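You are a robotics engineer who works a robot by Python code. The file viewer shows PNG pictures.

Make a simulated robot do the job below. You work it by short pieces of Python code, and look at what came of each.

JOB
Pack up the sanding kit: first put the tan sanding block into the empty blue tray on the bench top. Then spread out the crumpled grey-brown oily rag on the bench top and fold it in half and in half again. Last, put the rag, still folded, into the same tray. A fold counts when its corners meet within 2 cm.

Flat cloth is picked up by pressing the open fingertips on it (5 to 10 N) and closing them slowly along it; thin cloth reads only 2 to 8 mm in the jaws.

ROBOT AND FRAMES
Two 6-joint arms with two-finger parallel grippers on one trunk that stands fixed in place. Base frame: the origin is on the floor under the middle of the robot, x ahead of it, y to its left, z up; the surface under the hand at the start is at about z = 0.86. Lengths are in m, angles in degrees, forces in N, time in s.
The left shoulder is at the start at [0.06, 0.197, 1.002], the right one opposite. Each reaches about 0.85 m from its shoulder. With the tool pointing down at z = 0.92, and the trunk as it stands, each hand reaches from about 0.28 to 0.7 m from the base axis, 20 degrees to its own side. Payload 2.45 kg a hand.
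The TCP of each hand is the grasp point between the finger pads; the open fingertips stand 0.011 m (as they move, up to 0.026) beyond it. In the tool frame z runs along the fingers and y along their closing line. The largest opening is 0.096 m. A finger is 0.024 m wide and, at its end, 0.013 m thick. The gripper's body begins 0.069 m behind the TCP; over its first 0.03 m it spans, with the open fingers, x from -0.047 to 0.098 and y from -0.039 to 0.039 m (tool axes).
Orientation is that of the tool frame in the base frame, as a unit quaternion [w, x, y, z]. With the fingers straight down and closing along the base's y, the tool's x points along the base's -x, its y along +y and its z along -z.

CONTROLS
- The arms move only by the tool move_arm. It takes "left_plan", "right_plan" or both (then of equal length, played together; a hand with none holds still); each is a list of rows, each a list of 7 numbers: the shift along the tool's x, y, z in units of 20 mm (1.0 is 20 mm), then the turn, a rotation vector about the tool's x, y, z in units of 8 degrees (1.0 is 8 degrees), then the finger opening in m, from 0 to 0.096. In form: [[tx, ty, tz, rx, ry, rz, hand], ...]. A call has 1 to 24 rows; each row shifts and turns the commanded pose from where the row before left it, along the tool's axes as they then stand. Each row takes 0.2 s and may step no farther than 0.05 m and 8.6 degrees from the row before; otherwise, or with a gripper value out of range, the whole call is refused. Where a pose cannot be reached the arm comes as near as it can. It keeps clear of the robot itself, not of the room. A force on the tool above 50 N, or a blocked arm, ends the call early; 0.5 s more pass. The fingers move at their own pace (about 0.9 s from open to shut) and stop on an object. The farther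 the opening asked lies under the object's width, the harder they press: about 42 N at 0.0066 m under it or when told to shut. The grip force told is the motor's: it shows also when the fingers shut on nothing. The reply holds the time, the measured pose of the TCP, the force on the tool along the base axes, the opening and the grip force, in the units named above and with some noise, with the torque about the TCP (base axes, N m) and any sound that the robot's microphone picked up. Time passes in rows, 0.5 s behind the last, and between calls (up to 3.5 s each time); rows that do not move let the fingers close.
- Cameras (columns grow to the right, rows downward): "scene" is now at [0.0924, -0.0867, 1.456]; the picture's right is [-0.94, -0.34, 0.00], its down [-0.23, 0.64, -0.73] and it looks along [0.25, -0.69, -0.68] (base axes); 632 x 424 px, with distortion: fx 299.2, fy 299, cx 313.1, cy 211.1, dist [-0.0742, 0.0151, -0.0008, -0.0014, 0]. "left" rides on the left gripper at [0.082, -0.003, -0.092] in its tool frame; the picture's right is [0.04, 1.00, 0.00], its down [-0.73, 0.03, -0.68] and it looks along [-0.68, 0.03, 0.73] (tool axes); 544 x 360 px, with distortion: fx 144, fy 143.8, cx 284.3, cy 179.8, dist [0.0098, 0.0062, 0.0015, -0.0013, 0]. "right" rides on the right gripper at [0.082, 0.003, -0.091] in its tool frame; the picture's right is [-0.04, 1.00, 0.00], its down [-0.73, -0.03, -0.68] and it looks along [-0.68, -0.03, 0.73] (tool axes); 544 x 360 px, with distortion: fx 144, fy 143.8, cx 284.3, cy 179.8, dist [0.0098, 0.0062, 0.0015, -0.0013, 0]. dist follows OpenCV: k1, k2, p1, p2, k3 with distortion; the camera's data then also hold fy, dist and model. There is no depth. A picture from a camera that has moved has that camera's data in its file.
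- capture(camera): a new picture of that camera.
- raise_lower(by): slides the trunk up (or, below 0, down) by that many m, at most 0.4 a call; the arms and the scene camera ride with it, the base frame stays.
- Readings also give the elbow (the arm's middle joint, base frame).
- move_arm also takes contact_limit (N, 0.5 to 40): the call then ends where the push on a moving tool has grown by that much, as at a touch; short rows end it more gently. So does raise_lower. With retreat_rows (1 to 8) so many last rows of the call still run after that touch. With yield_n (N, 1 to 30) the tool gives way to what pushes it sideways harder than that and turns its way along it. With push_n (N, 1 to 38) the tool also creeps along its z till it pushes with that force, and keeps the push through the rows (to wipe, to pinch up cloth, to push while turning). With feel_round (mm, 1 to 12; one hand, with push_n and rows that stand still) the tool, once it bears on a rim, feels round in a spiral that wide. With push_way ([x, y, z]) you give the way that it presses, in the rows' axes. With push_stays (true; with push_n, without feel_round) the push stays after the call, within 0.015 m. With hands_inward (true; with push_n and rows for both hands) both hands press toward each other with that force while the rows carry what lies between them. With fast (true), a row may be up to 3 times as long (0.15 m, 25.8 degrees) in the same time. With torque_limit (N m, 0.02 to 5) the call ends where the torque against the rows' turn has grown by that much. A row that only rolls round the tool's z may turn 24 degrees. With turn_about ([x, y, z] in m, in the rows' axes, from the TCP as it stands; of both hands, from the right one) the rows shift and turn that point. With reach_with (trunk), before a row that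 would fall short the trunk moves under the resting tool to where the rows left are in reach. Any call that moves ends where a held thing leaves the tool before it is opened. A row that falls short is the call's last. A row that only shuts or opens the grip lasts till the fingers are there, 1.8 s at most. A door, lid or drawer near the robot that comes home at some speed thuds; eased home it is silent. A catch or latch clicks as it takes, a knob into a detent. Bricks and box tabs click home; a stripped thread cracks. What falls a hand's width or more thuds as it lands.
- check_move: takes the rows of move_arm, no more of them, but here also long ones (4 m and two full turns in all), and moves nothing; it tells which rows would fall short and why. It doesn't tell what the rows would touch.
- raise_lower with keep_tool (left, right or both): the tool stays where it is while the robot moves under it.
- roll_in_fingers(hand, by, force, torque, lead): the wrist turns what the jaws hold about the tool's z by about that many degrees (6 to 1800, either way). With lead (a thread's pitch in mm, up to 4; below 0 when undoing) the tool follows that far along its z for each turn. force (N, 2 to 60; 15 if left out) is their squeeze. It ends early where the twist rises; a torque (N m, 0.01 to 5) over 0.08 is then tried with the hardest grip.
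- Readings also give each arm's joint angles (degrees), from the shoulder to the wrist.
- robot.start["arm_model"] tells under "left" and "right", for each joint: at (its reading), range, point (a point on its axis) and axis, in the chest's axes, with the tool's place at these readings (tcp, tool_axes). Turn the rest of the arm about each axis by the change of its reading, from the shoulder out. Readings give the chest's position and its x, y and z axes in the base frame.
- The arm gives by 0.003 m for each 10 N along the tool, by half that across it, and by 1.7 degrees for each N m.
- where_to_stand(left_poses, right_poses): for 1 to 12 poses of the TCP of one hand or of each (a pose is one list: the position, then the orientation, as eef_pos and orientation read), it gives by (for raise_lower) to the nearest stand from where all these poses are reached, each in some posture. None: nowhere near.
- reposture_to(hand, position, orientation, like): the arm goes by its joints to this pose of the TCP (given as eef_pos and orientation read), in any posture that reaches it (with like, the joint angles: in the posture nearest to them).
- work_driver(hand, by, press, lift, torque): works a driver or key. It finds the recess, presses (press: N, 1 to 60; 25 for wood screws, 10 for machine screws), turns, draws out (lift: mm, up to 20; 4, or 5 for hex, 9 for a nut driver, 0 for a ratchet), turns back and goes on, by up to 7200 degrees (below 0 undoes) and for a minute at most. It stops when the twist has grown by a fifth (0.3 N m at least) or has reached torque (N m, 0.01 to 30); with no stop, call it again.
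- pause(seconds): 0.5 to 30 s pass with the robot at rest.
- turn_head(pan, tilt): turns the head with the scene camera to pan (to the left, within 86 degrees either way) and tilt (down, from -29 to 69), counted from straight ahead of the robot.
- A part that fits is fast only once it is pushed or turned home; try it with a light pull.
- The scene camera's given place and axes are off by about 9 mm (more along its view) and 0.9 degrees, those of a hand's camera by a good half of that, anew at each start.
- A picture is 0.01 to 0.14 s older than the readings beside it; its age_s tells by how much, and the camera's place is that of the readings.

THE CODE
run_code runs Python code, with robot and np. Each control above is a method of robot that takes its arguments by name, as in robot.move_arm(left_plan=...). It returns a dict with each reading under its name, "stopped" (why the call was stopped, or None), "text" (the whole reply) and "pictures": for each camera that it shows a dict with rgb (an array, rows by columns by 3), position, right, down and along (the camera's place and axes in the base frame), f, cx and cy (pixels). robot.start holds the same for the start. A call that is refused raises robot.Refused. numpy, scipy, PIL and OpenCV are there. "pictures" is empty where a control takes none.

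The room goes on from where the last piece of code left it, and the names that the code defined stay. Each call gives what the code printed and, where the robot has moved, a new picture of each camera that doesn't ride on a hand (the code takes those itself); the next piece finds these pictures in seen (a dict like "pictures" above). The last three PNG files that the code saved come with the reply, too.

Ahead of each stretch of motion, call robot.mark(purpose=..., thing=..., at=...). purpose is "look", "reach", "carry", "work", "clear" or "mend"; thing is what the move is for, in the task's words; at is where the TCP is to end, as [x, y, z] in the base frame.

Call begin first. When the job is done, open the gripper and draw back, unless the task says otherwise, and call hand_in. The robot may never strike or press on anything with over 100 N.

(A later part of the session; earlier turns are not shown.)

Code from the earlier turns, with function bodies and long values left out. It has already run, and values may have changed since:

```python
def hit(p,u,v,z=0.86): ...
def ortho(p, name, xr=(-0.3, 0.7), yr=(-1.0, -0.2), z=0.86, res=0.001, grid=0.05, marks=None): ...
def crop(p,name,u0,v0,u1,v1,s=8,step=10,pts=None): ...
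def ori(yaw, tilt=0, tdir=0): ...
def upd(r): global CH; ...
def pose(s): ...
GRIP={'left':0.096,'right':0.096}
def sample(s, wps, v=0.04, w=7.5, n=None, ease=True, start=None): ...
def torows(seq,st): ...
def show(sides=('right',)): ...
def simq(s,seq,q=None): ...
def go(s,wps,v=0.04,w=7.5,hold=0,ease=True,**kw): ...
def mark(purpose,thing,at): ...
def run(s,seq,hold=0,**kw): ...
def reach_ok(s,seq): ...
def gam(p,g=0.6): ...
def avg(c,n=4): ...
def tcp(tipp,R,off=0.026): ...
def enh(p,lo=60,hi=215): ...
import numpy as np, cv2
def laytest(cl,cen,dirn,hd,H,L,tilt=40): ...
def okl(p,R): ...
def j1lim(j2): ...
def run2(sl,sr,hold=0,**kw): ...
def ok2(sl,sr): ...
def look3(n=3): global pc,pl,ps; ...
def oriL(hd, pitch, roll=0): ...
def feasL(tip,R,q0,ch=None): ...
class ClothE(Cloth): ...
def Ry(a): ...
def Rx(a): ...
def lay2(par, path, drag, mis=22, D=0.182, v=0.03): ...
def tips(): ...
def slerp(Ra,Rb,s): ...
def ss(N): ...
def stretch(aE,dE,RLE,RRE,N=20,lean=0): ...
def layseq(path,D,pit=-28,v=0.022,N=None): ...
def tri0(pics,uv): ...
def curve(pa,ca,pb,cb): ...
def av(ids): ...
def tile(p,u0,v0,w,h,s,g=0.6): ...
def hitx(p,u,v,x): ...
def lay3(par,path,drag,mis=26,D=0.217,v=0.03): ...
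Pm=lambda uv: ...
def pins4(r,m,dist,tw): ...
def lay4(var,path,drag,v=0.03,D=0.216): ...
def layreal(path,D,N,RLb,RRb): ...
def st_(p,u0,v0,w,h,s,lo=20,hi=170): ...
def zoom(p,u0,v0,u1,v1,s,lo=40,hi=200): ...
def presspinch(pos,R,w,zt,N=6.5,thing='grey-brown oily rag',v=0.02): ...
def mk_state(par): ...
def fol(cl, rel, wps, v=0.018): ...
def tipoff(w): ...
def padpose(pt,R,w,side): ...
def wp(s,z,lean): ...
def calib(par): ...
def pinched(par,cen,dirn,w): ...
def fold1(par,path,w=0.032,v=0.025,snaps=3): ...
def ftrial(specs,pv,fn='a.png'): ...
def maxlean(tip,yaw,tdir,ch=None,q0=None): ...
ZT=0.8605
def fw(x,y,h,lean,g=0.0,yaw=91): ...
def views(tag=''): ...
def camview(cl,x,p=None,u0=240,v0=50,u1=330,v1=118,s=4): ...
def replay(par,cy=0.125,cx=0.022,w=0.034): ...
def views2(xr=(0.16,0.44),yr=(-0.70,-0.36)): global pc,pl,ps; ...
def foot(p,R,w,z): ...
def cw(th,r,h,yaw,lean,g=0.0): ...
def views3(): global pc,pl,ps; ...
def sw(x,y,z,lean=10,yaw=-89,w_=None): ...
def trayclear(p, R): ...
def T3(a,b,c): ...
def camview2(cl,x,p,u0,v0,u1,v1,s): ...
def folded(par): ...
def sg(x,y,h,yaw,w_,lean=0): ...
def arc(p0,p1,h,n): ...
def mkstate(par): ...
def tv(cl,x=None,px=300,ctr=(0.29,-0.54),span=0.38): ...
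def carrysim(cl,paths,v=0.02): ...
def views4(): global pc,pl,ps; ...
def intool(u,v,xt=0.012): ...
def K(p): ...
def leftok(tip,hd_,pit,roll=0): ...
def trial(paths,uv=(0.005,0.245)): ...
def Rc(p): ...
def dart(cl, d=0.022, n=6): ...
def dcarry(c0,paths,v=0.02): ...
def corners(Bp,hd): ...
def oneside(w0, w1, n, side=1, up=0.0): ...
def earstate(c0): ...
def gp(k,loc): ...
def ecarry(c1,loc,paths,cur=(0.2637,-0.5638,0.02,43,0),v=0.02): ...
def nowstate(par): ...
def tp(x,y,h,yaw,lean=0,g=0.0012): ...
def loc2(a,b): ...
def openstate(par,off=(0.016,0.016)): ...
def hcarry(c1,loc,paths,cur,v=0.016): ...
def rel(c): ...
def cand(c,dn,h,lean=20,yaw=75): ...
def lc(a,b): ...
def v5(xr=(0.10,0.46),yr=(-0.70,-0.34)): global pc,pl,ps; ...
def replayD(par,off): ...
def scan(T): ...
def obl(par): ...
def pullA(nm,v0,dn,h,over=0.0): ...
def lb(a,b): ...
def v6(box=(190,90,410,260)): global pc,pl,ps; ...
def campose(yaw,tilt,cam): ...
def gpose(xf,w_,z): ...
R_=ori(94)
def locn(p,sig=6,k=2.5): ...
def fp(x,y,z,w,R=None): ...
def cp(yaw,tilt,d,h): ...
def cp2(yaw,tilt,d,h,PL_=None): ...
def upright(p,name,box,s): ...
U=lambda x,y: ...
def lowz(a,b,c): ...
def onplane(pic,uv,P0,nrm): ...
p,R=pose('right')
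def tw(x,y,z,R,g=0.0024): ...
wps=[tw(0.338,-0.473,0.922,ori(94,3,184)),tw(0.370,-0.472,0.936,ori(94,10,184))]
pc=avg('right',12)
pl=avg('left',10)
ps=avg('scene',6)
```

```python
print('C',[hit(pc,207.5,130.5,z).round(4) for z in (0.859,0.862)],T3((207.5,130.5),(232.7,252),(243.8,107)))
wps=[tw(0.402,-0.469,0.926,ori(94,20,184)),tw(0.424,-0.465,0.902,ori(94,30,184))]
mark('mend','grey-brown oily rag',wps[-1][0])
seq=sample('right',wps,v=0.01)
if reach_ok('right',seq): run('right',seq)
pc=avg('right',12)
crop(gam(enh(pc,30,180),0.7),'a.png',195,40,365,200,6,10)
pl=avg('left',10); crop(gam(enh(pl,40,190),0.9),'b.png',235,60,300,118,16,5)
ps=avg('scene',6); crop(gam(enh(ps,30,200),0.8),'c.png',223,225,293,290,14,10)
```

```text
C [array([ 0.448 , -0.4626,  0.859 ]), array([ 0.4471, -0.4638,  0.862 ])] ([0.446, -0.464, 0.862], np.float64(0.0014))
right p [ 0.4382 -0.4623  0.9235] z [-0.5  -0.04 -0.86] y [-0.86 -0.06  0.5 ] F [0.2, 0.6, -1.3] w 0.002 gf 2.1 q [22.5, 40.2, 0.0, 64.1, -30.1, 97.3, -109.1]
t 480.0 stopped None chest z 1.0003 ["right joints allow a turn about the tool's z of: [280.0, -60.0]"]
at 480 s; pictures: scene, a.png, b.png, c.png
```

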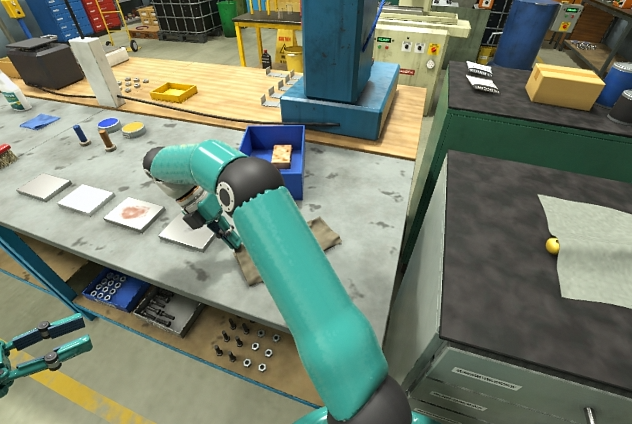

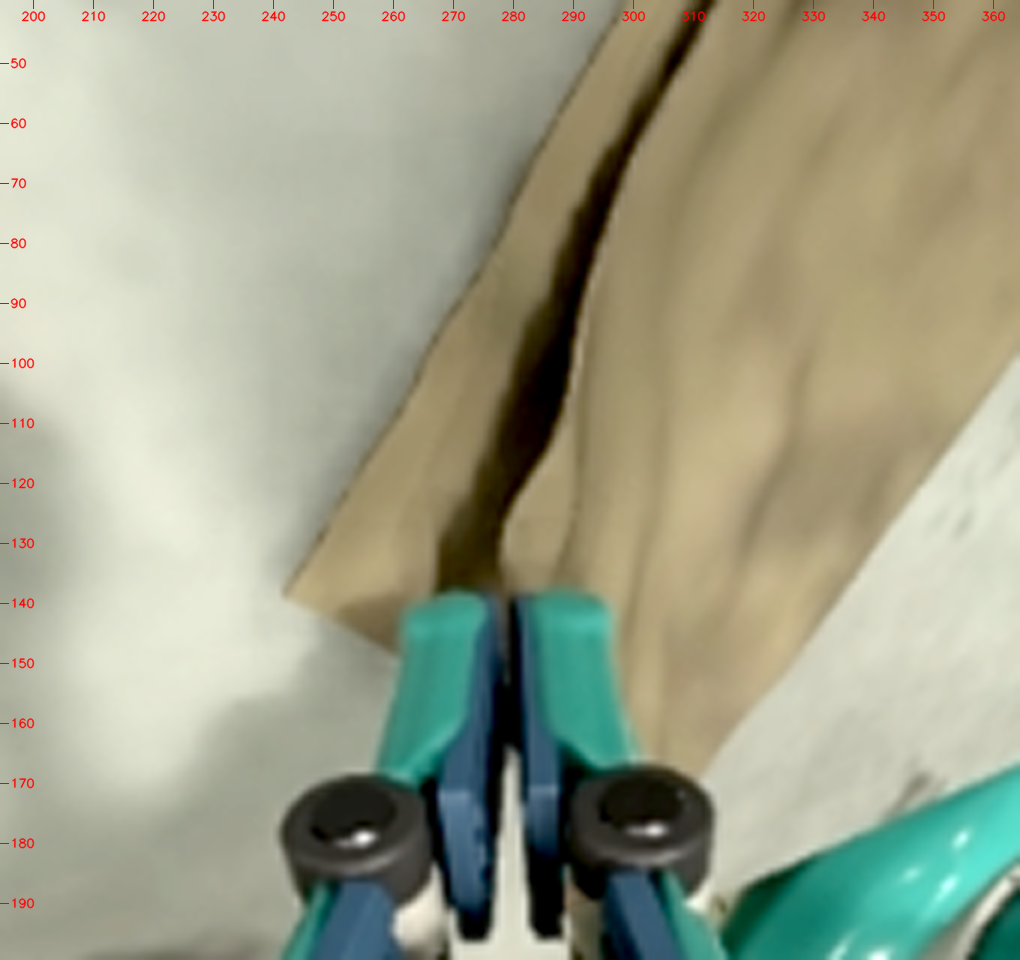

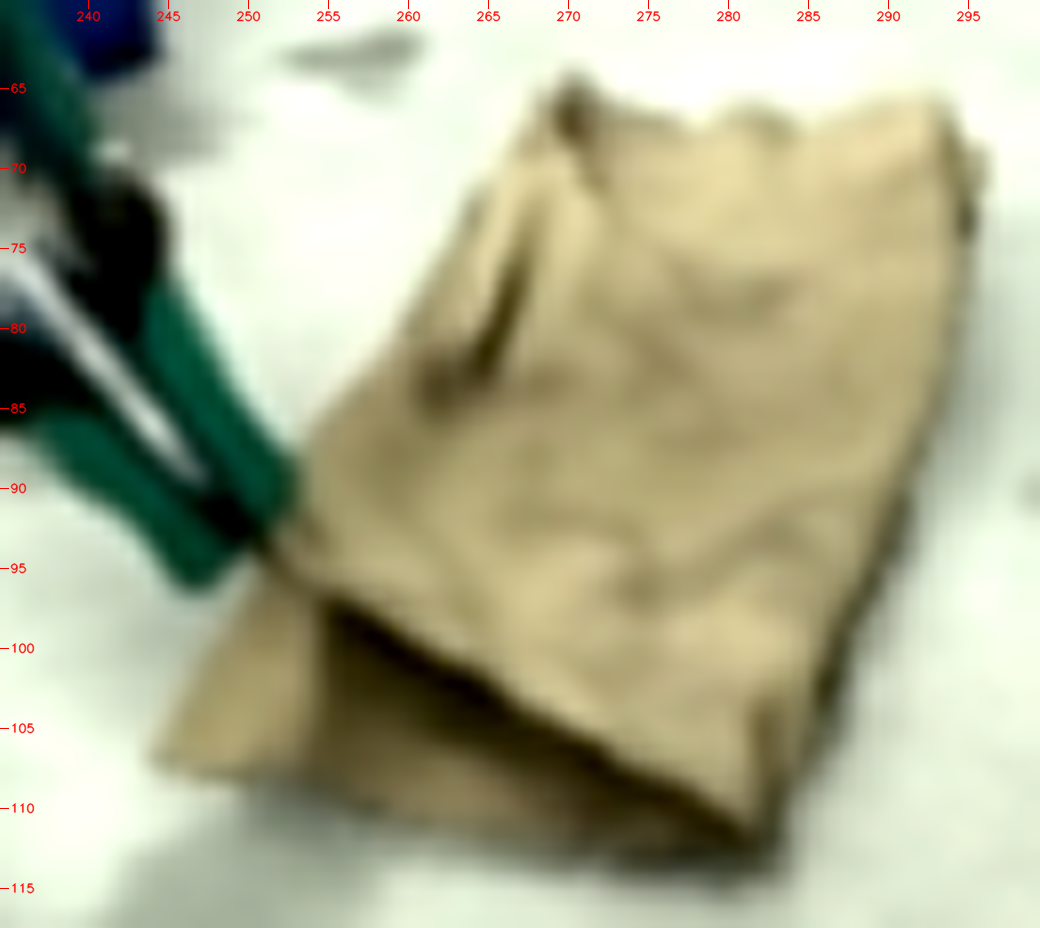

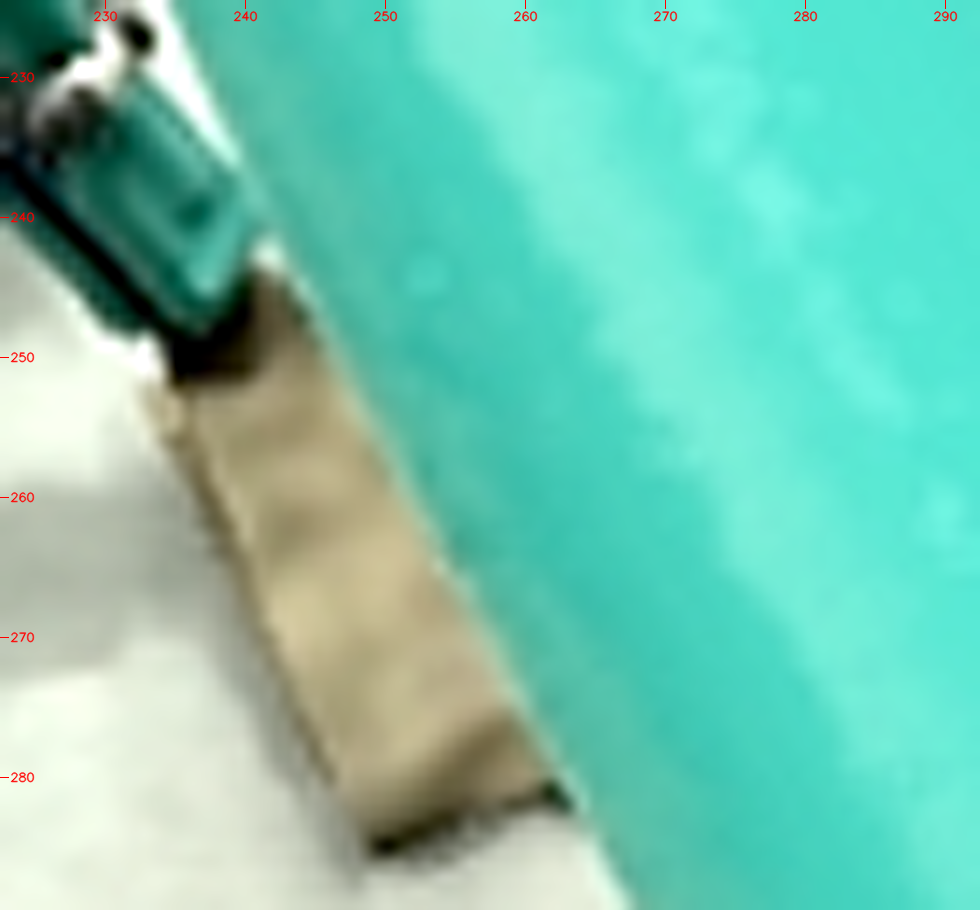

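```python
wps=[tw(0.434,-0.4645,0.890,ori(94,30,184)),tw(0.440,-0.465,0.879,ori(94,30,184))]
mark('mend','grey-brown oily rag',wps[-1][0])
seq=sample('right',wps,v=0.007)
if reach_ok('right',seq): run('right',seq)
pc=avg('right',12)
crop(gam(enh(pc,30,180),0.7),'a.png',225,60,365,200,7,10)
pl=avg('left',10); crop(gam(enh(pl,40,190),0.9),'b.png',235,60,300,118,16,5)
```

```text
right p [ 0.4526 -0.4642  0.9   ] z [-0.5  -0.04 -0.86] y [-0.86 -0.06  0.5 ] F [-0.5, 0.3, 0.2] w 0.002 gf 1.6 q [22.9, 44.6, 0.0, 60.1, -30.2, 96.8, -109.2]
t 481.4 stopped None chest z 1.0003 ["right joints allow a turn about the tool's z of: [280.0, -60.0]"]
at 481 s; pictures: scene, a.png, b.png
```

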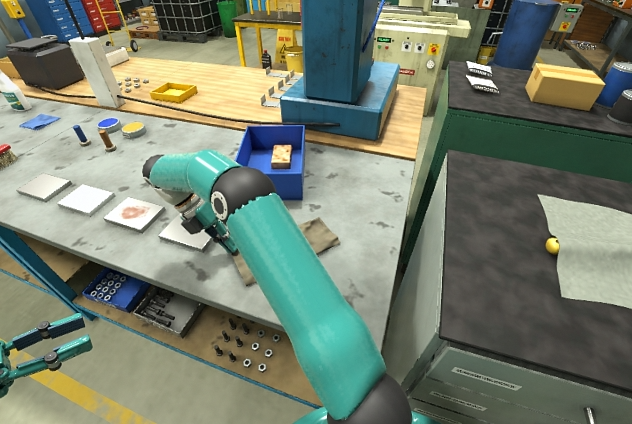

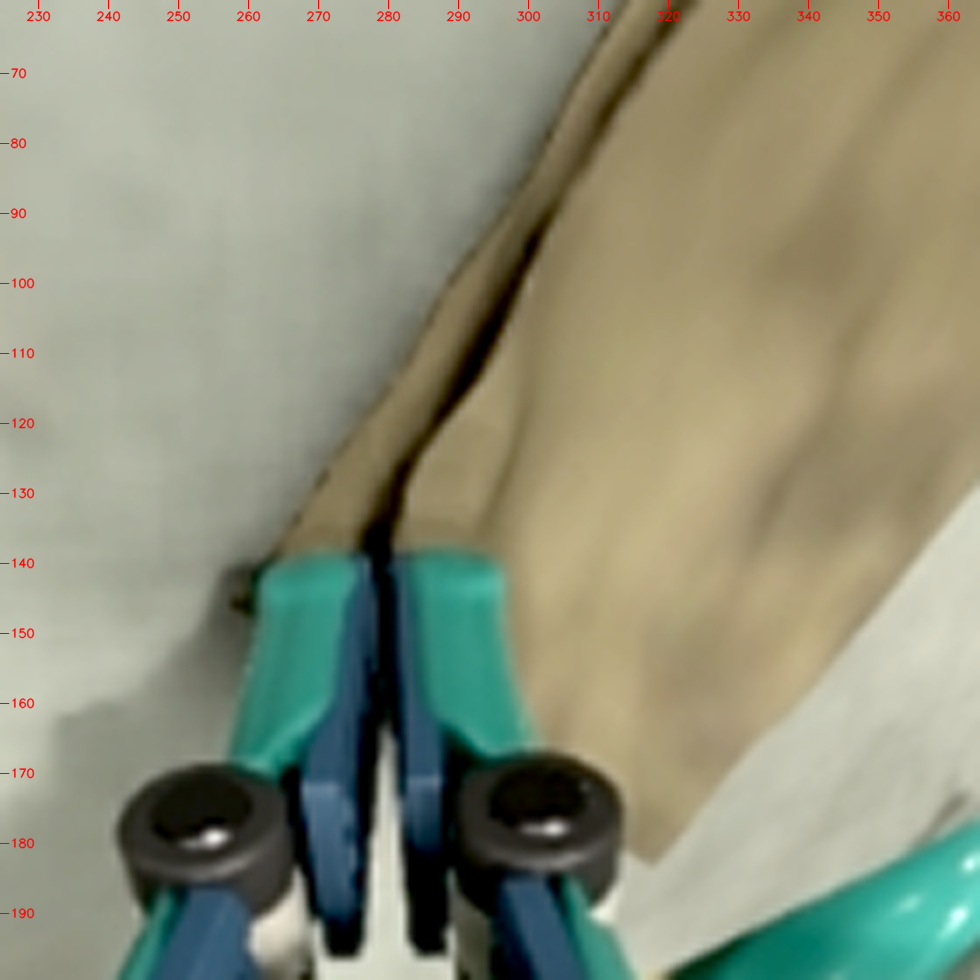

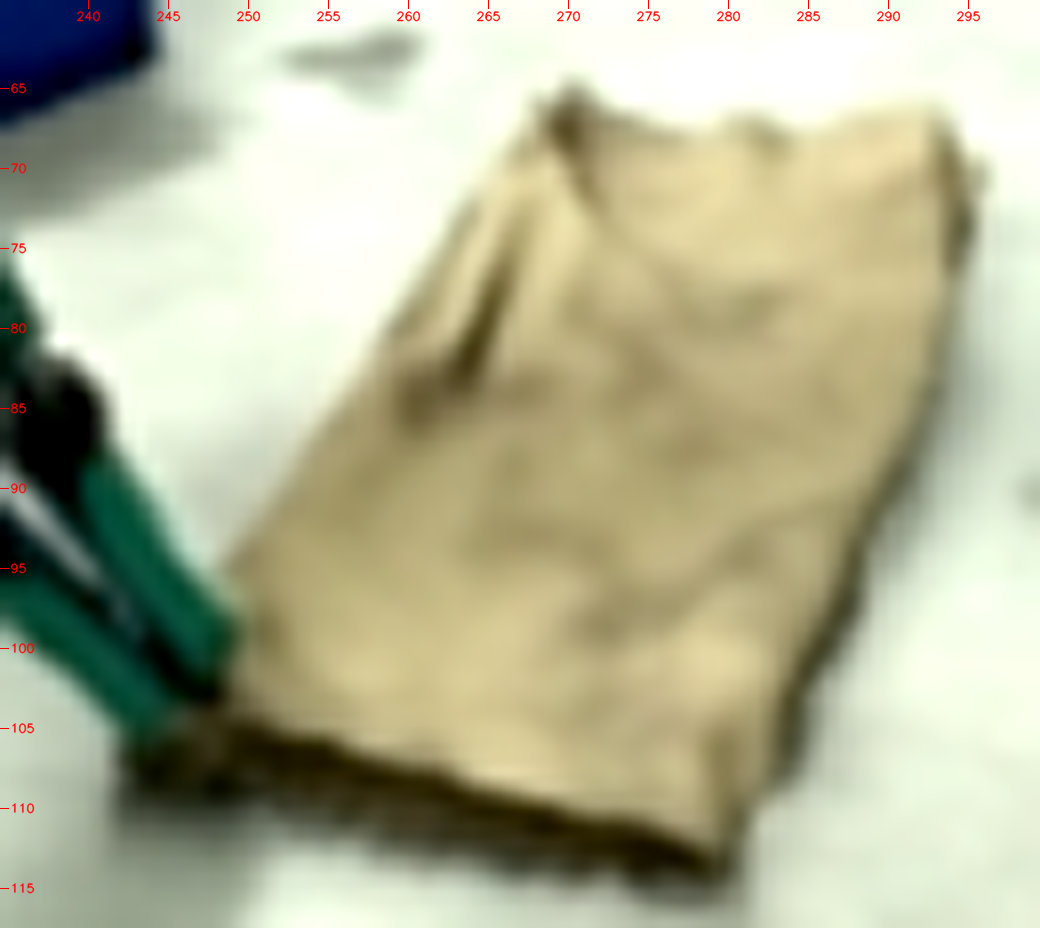

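```python
R30=ori(94,30,184)
def bp(x,y,z,w,R): return (padpose([x,y,z],R,w,1),R,w)
s1=sample('right',[tw(0.4415,-0.4648,0.8728,R30)],v=0.005,ease=False)
s2=[bp(0.4408,-0.4648,0.8765,0.008,R30),bp(0.4415,-0.4648,0.881,0.016,R30),bp(0.444,-0.4648,0.889,0.022,R30),bp(0.449,-0.4648,0.899,0.026,R30)]
print([round(float(lowz(*x)),4) for x in s1+s2])
mark('clear','grey-brown oily rag',s2[-1][0])
if reach_ok('right',s1+s2): run('right',s1+s2)
pc=avg('right',12)
crop(gam(enh(pc,30,180),0.7),'a.png',235,60,375,200,7,10)
pl=avg('left',10); crop(gam(enh(pl,40,190),0.9),'b.png',235,60,300,118,16,5)
```

```text
[0.8681, 0.8658, 0.866, 0.8665, 0.8715, 0.8795]
right p [ 0.4719 -0.4632  0.9155] z [-0.5  -0.03 -0.87] y [-0.86 -0.06  0.5 ] F [-0.5, -0.1, 0.2] w 0.0262 gf 0.0 q [21.7, 48.5, 0.0, 49.5, -29.8, 103.3, -111.7]
t 483.1 stopped None chest z 1.0003 ["right joints allow a turn about the tool's z of: [280.0, -60.0]"]
at 483 s; pictures: scene, a.png, b.png
```

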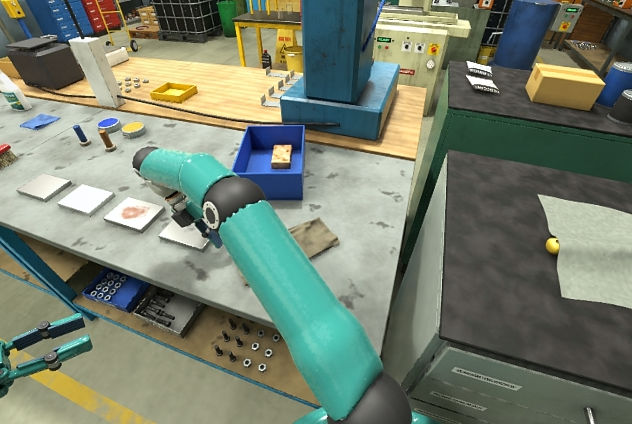

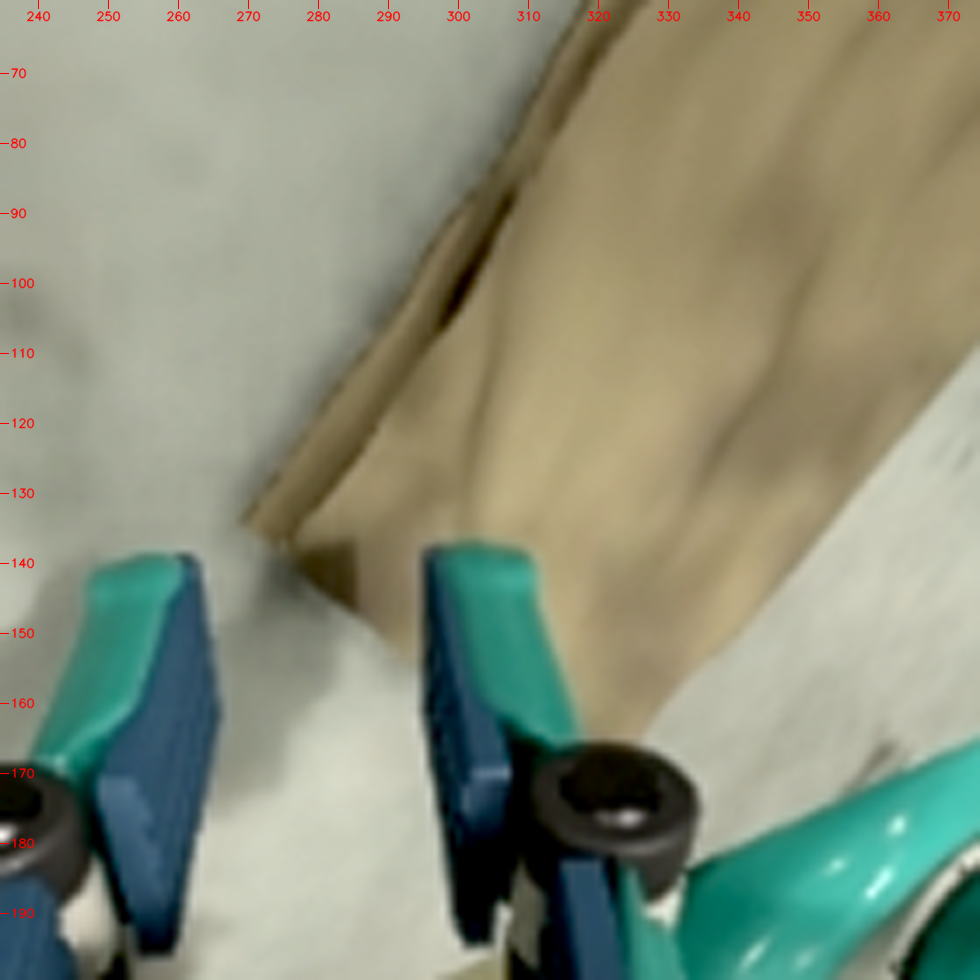

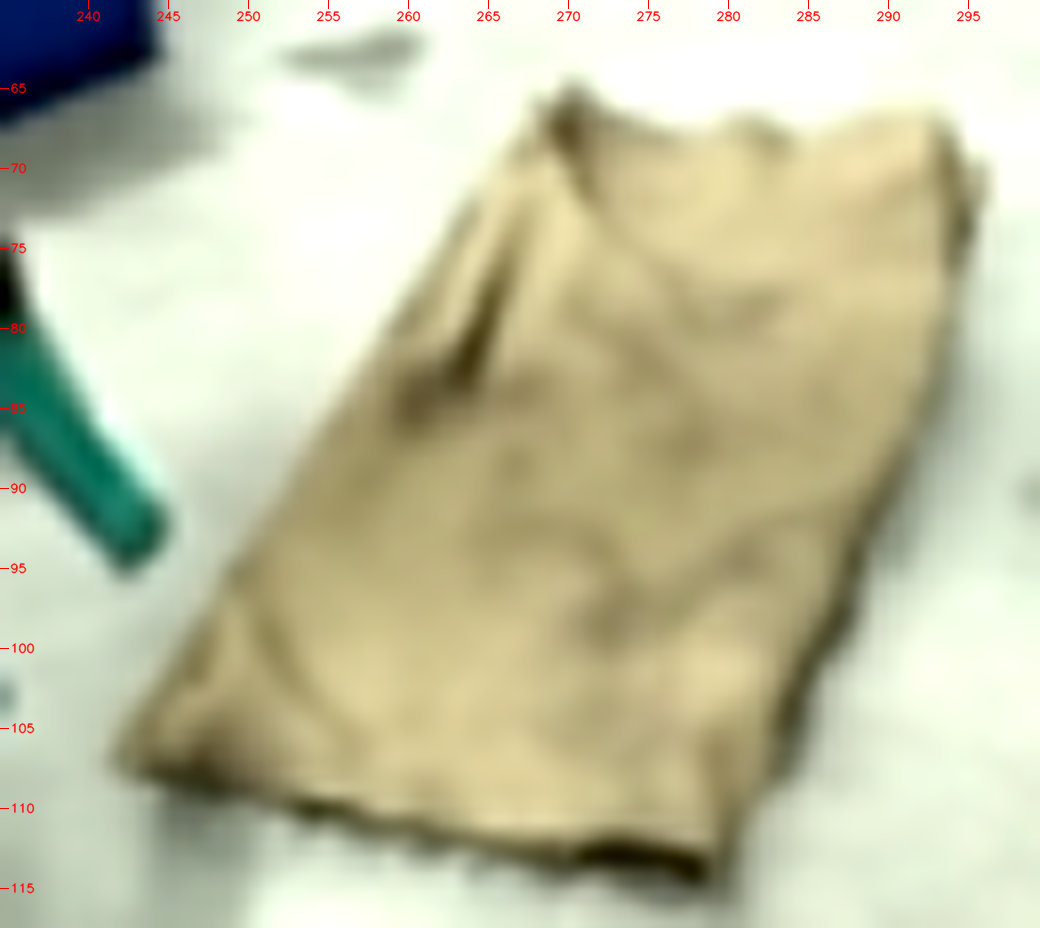

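```python
print('C',hit(pc,269,134.5,0.862).round(4),'D',hit(pc,275.5,137,0.865).round(4))
XS=0.35
def T_(x,y,z,R,g=0.004,off=0.026): return (tcp([x,y,z],R,off),R,g)
key=[T_(0.33,-0.505,0.94,ori(-42)),T_(0.33,-0.505,0.865,ori(-42)),T_(XS,-0.42,0.865,ori(0)),T_(XS,-0.33,0.93,ori(0,25,-90)),T_(XS,-0.30,0.87,ori(0,50,-90)),T_(XS,-0.332,0.862,ori(0,50,-90)),
     T_(XS,-0.37,0.95,ori(0,25,-90)),T_(XS,-0.44,0.98,ori(0)),T_(XS,-0.52,0.94,ori(0,25,90)),T_(XS,-0.555,0.88,ori(0,40,90)),T_(XS,-0.58,0.90,ori(0,40,90))]
rows=torows(key,pose('right'))
print(robot.check_move(right_plan=rows)['text'])
```

```text
C [ 0.4535 -0.4645  0.862 ] D [ 0.4476 -0.4618  0.865 ]
right hand would fall short: row 11 (row 11: joint 5 at its end (1 is at the shoulder); short by 0.006 m and 0.0 degrees; the last pose is in reach with the trunk moved by 0.05 m; with reach_with the robot looks for a place from which the rows are in reach)
at 483 s; pictures: scene
```

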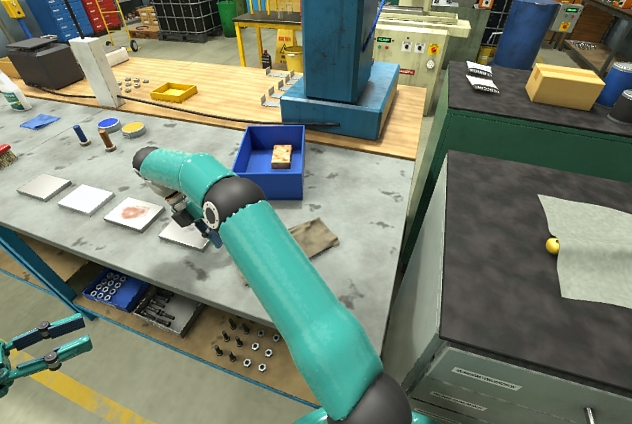

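```python
np.set_printoptions(linewidth=160,suppress=True)
for XS,nh in ((0.35,90),(0.32,90),(0.36,80)):
    nv=np.array([np.cos(np.radians(nh)),np.sin(np.radians(nh)),0]); E0=np.array([XS,-0.332,0]); yw=nh-90
    def S_(s,z,lean): 
        X=E0-nv*s; return T_(X[0],X[1],z,ori(yw,lean,nh))
    key=[T_(0.33,-0.505,0.94,ori(-42)),T_(0.33,-0.505,0.865,ori(-42)),S_(0.09,0.865,0),S_(0,0.93,-25),S_(-0.03,0.87,-50),S_(0,0.862,-50),S_(0.04,0.95,-25),S_(0.11,0.98,0),S_(0.19,0.94,25),S_(0.222,0.88,35),S_(0.245,0.90,35)]
    seq=sample('right',key,v=0.03)
    Q=simq('right',seq)
    idx=[int(np.argmin([np.linalg.norm(s[0]-k[0]) for s in seq])) for k in key]
    print(XS,nh,'max step',np.abs(np.diff(Q[:,:7],axis=0)).max(0).round(0)); print(Q[idx].round(3).astype(float).round(1))
    print(robot.check_move(right_plan=torows(key,pose('right')))['text'])
```

```text
0.35 90 max step [10. 10.  0. 10. 11.  7. 16.]
[[ 40.3   6.6   0.   99.8 -16.4  63.    1.8   0. ]
 [ 42.8  11.7   0.  108.3 -19.8  47.9   6.2   0. ]
 [ 30.8   9.    0.  118.2 -24.9  44.9 -14.2   0. ]
 [ -5.2   5.    0.  130.5 -52.9  63.   38.4   0. ]
 [-16.8  29.3   0.  136.  -68.2  72.8  75.3   0. ]
 [-13.2  31.    0.  137.1 -72.9  73.2  77.9   0. ]
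 [  2.1   0.8   0.  126.3 -51.3  63.1  26.6   0. ]
 [ 26.1   0.3   0.  105.4 -21.4  65.9 -18.7   0. ]
 [ 51.6  25.8   0.   70.    4.1  89.5 -51.9   0. ]
 [ 56.8  39.4   0.   55.4   8.2  97.7 -56.6   0. ]
 [ 57.7  43.9   0.   41.7   8.3 106.9 -56.1   0. ]]
every row is in reach
0.32 90 max step [11. 11.  0. 10. 11.  8. 17.]
[[ 40.3   6.6   0.   99.8 -16.4  63.    1.8   0. ]
 [ 42.9  11.5   0.  108.5 -19.8  47.8   6.1   0. ]
 [ 33.6   5.1   0.  123.3 -25.1  42.8 -16.4   0. ]
 [ -5.8   0.4   0.  136.1 -53.   62.7  39.6   0. ]
 [-18.6  27.3   0.  142.  -67.7  71.7  79.3   0. ]
 [-14.7  29.2   0.  143.2 -72.8  72.1  82.3   0. ]
 [  2.3  -4.1   0.  131.7 -51.6  62.6  26.9   0. ]
 [ 28.6  -4.2   0.  110.3 -21.1  64.7 -21.    0. ]
 [ 54.7  22.3   0.   75.6   3.9  87.6 -55.    0. ]
 [ 59.6  35.7   0.   62.2   7.5  95.  -59.8   0. ]
 [ 60.4  39.1   0.   50.7   7.5 103.2 -59.5   0. ]]
every row is in reach
0.36 80 max step [10. 10.  0.  8. 10.  8. 16.]
[[ 40.    5.6   0.  101.5 -17.5  60.9   8.9   0. ]
 [ 42.8  11.6   0.  108.4 -19.9  47.8   7.3   0. ]
 [ 29.9   8.1   0.  120.1 -26.8  44.3  -1.7   0. ]
 [ -5.2   9.8   0.  124.9 -50.1  67.4  45.6   0. ]
 [-14.2  33.5   0.  126.2 -62.   77.2  74.4   0. ]
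 [-10.4  33.8   0.  128.1 -66.2  76.4  75.9   0. ]
 [  2.6   3.7   0.  122.2 -48.3  66.9  33.3   0. ]
 [ 26.8  -0.8   0.  106.5 -21.   66.   -9.6   0. ]
 [ 55.8  20.3   0.   79.1   7.4  83.5 -47.7   0. ]
 [ 61.7  32.3   0.   68.5  11.9  89.4 -53.9   0. ]
 [ 62.8  34.6   0.   59.3  11.8  96.4 -53.6   0. ]]
every row is in reach
at 483 s; pictures: scene
```

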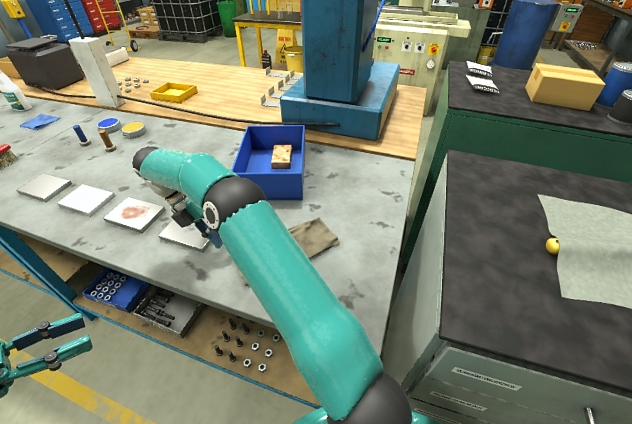

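```python
p,R=pose('right')
R1=ori(-43); tgt=np.array([0.336,-0.501,0.955])
seq=sample('right',[(np.array([0.425,-0.47,0.955]),ori(45,15,184),0.045),(tgt,R1,0.07)],v=0.03,w=8.2)
mark('reach','grey-brown oily rag',tgt)
print(len(seq))
if reach_ok('right',seq): run('right',seq)
pc=avg('right',8); ps=avg('scene',6); pl=avg('left',8)
crop(gam(pc,0.8),'a.png',100,0,460,240,3,20)
ortho(gam(pc,0.8),'b.png',xr=(0.14,0.50),yr=(-0.70,-0.34),z=0.863,res=0.0004,grid=0.02)
ortho(ps,'c.png',xr=(0.14,0.50),yr=(-0.70,-0.34),z=0.862,res=0.0004,grid=0.02)
```

```text
19
right p [ 0.3354 -0.5019  0.9553] z [ 0.  0. -1.] y [0.68 0.73 0.  ] F [0.6, 0.3, 0.6] w 0.0696 gf 0.0 q [39.5, 6.6, 0.0, 102.3, -17.6, 59.1, 11.0]
t 487.1 stopped None chest z 1.0003 ["right joints allow a turn about the tool's z of: [160.0, -180.0]"]
at 487 s; pictures: scene, a.png, b.png, c.png
```

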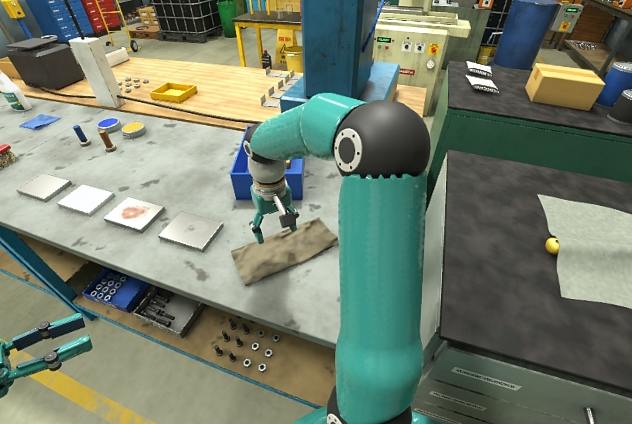

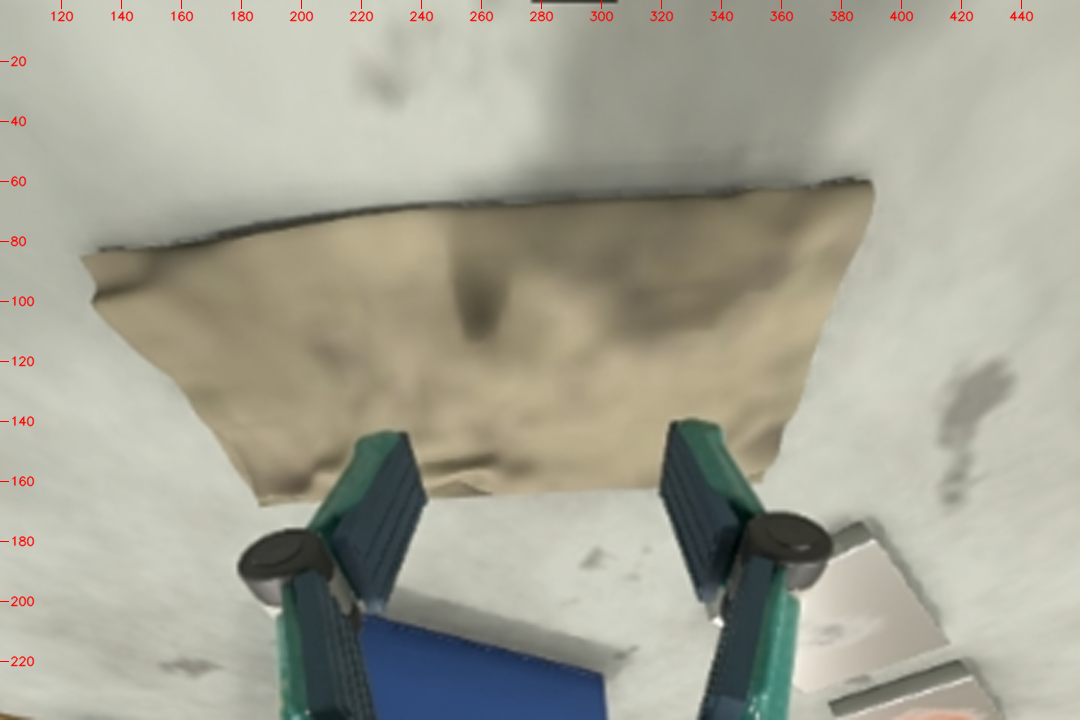

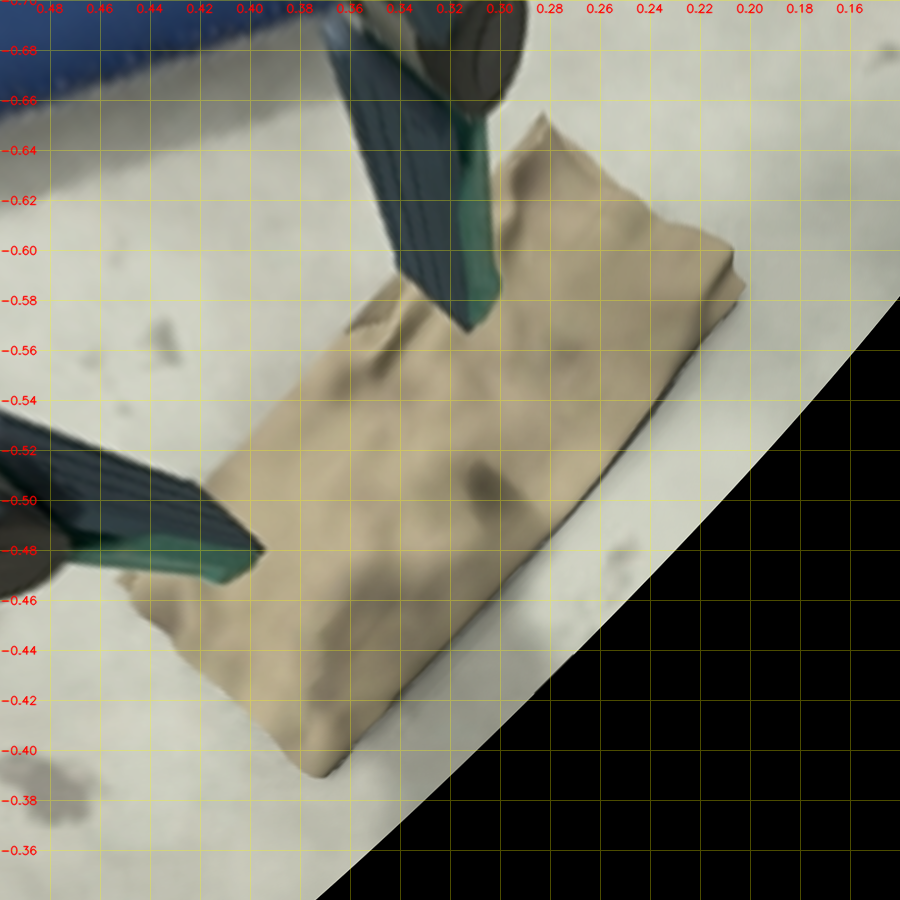

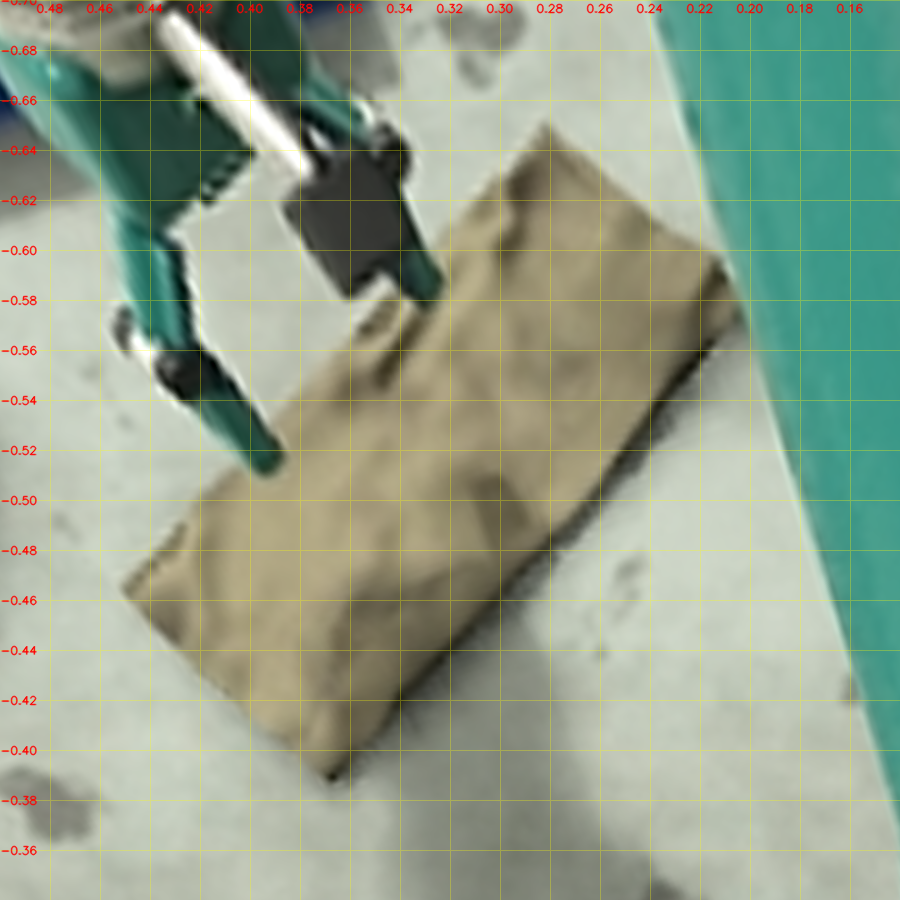

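```python
crop(gam(pc,0.8),'c.png',170,135,230,180,16,10)
G0=np.array([0.3385,-0.5005]); G1=np.array([0.344,-0.4135]); W=0.07
zt=ZT+0.006+tipoff(W)
mark('reach','grey-brown oily rag',np.r_[G0,zt])
go('right',[(np.r_[G0,zt+0.012],R1,W),(np.r_[G0,zt],R1,W)],v=0.02)
r=upd(robot.move_arm(right_plan=[[0,0,0,0,0,0,W]]*3,push_n=4.0)); show()
p,R=pose('right'); print('tip z',p[2]-tipoff(W))
```

```text
right p [ 0.339  -0.4984  0.8851] z [-0.   -0.01 -1.  ] y [ 0.68  0.73 -0.01] F [0.2, -0.4, 0.2] w 0.0696 gf 0.1 q [41.4, 12.8, 0.0, 107.9, -21.0, 47.5, 14.2]
t 488.5 stopped None chest z 1.0003 ["right joints allow a turn about the tool's z of: [160.0, -180.0]"]
right p [ 0.3387 -0.4996  0.8829] z [-0.   -0.01 -1.  ] y [ 0.68  0.73 -0.01] F [-0.1, 1.0, 3.6] w 0.0702 gf 0.4 q [41.6, 13.1, 0.0, 108.1, -21.0, 46.9, 14.1]
t 489.5 stopped None chest z 1.0004 ["right joints allow a turn about the tool's z of: [150.0, -180.0]"]
tip z 0.8636
at 489 s; pictures: scene, c.png
```

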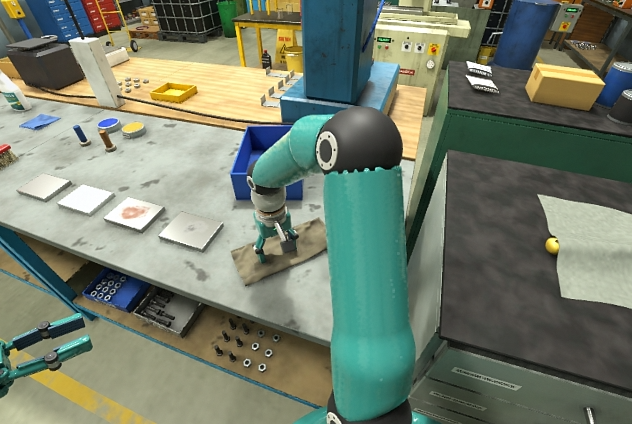

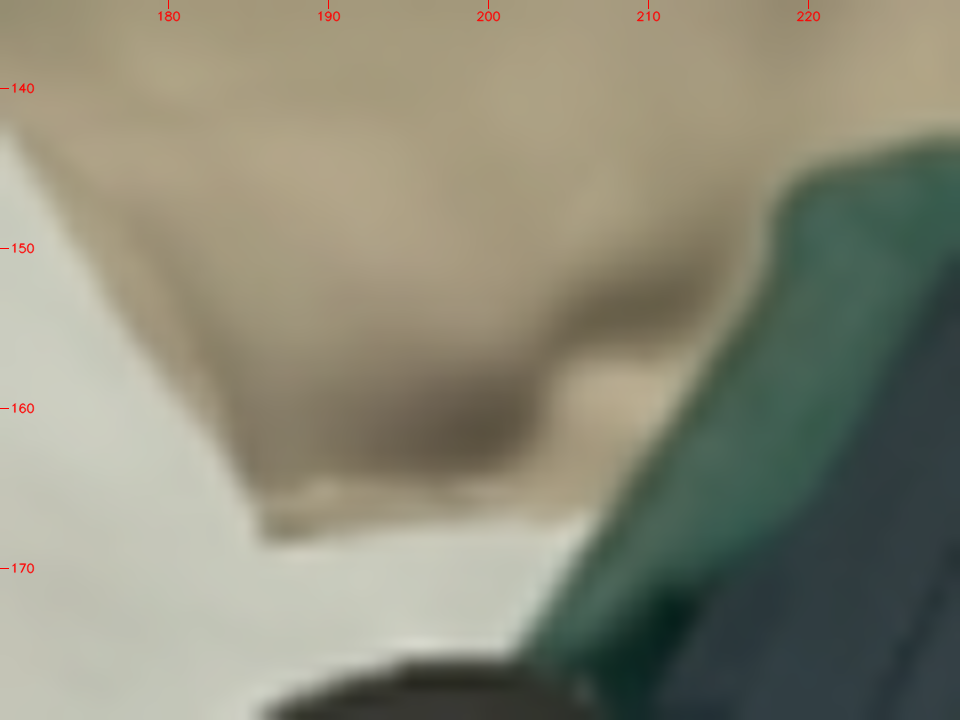

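```python
p,R=pose('right')
Ga=G0+(G1-G0)*0.8
tgt=np.r_[Ga,p[2]]; mark('work','grey-brown oily rag',np.r_[G1,p[2]])
seq=sample('right',[(tgt,ori(-2),W)],v=0.008,w=4.5)
print(len(seq))
run('right',seq,push_n=4.0)
pc=avg('right',8); ps=avg('scene',6); pl=avg('left',8)
crop(gam(pc,0.8),'a.png',40,0,520,260,2,20)
crop(gam(enh(pl,40,200),0.9),'b.png',230,70,340,150,9,10)
ortho(ps,'c.png',xr=(0.18,0.54),yr=(-0.62,-0.26),z=0.860,res=0.0004,grid=0.02)
```

```text
11
right p [ 0.3436 -0.4323  0.8828] z [ 0. -0. -1.] y [ 0.03  1.   -0.  ] F [0.1, -0.5, 4.4] w 0.0702 gf 0.9 q [33.2, 9.5, 0.0, 118.3, -24.7, 43.5, -14.5]
t 492.0 stopped None chest z 1.0003 ["right joints allow a turn about the tool's z of: [180.0, -150.0]"]
at 492 s; pictures: scene, a.png, b.png, c.png
```

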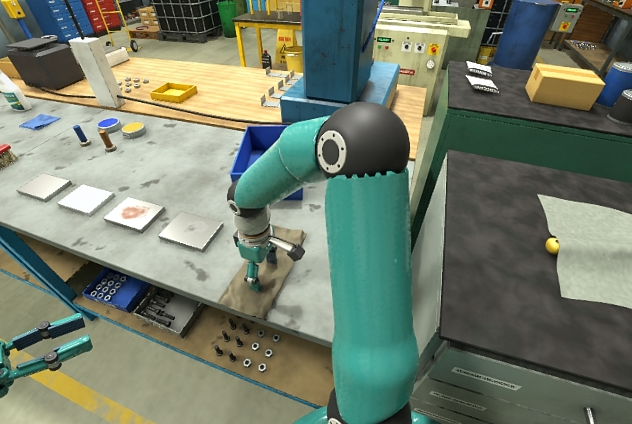

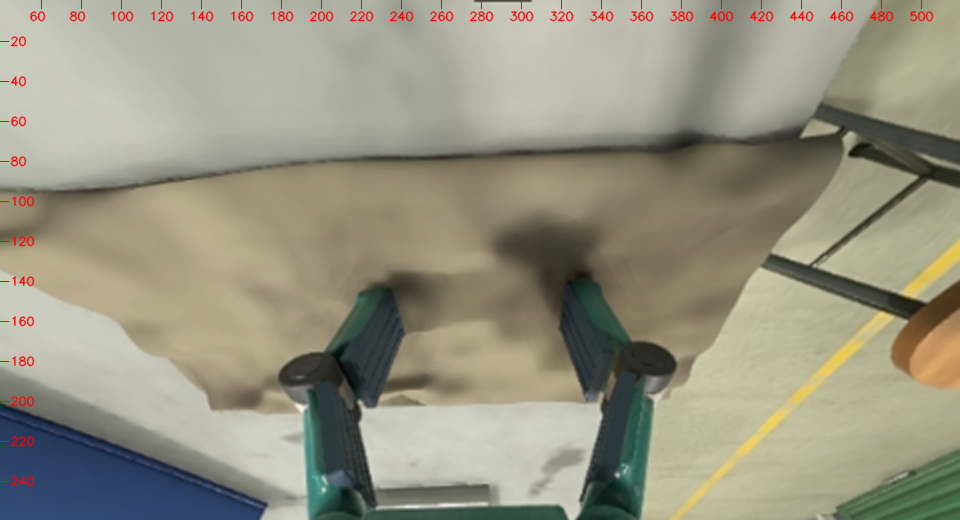

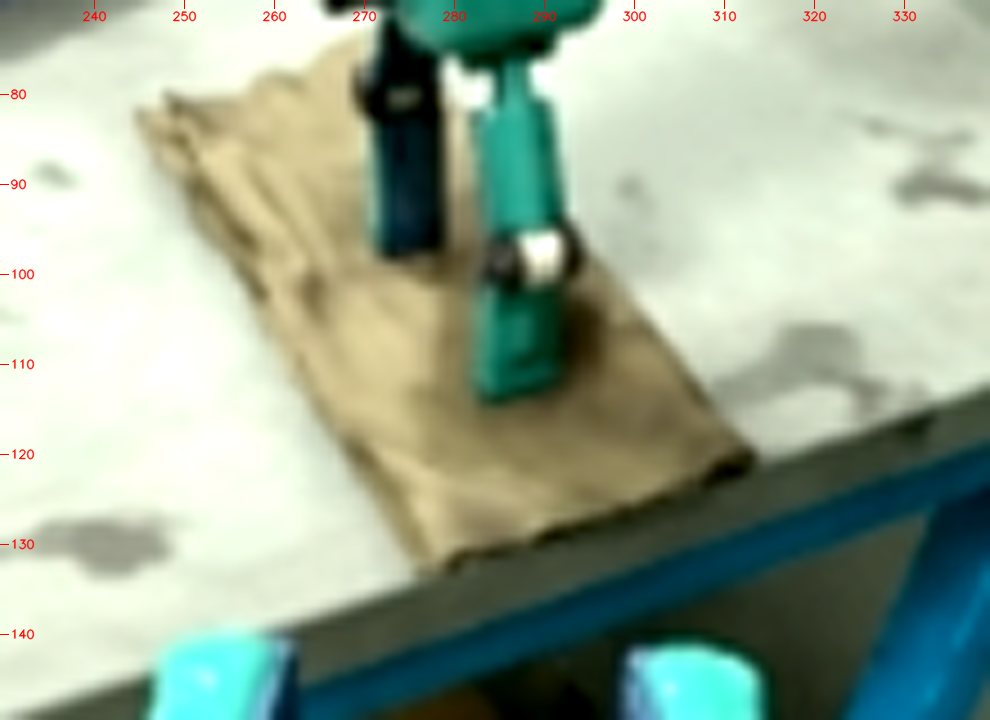

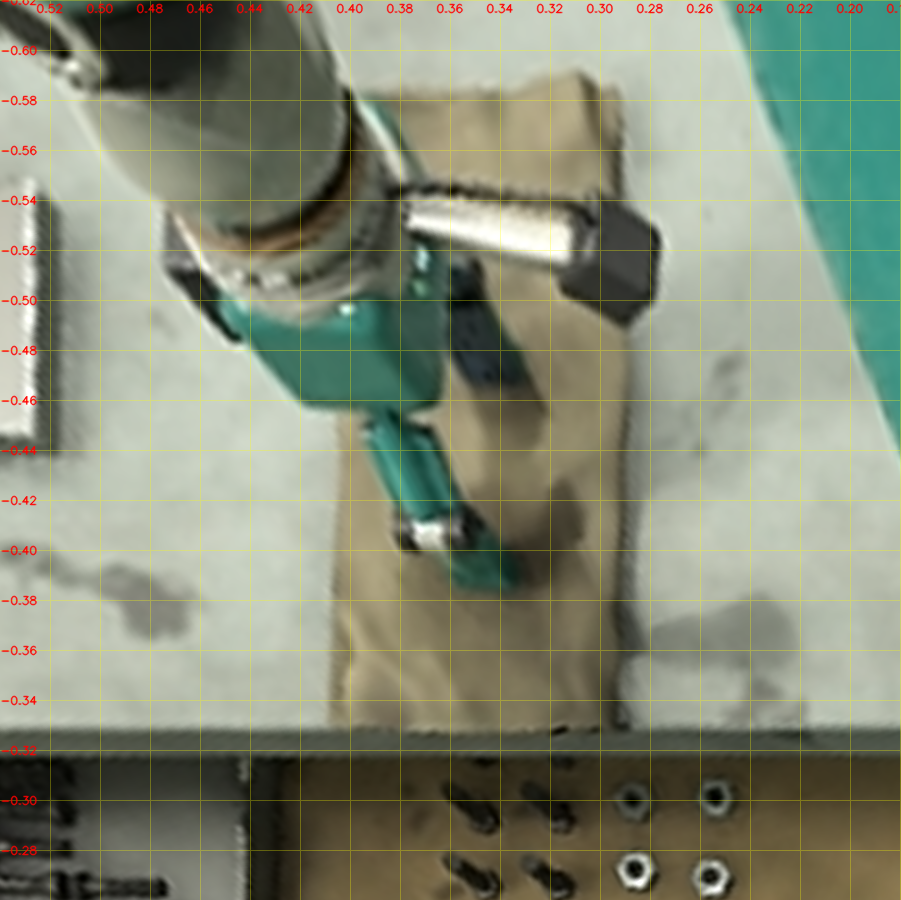

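```python
print([hit(pc,*uv,0.859).round(4) for uv in [(440,68),(469,8)]],[hit(pc,*uv,0.863).round(4) for uv in [(421,131),(400,160),(376,199)]])
print('left',[hit(pl,*uv,0.859).round(4) for uv in [(272,134),(315,120),(335,114)]])
p,R=pose('right')
tgt=p+np.array([0.0005,0.023,0]); mark('work','grey-brown oily rag',tgt)
run('right',sample('right',[(tgt,ori(-1),W)],v=0.008),push_n=4.0)
pc=avg('right',8); ps=avg('scene',6); pl=avg('left',8)
crop(gam(pc,0.8),'a.png',340,20,544,240,4,20)
crop(gam(enh(pl,40,200),0.9),'b.png',230,70,340,150,9,10)
ortho(ps,'c.png',xr=(0.18,0.54),yr=(-0.62,-0.26),z=0.860,res=0.0004,grid=0.02)
```

```text
[array([ 0.2947, -0.3325,  0.859 ]), array([ 0.2731, -0.3351,  0.859 ])] [array([ 0.3318, -0.3245,  0.863 ]), array([ 0.3578, -0.3275,  0.863 ]), array([ 0.4109, -0.3291,  0.863 ])]
left [array([ 0.4178, -0.3359,  0.859 ]), array([ 0.2835, -0.3339,  0.859 ]), array([ 0.214 , -0.3309,  0.859 ])]
right p [ 0.3441 -0.4081  0.8821] z [ 0.  0. -1.] y [0.02 1.   0.  ] F [0.2, -1.0, 3.5] w 0.0702 gf 0.5 q [29.9, 8.7, 0.0, 121.3, -26.0, 42.7, -10.9]
t 493.3 stopped None chest z 1.0003 ["right joints allow a turn about the tool's z of: [180.0, -160.0]"]
at 493 s; pictures: scene, a.png, b.png, c.png
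```

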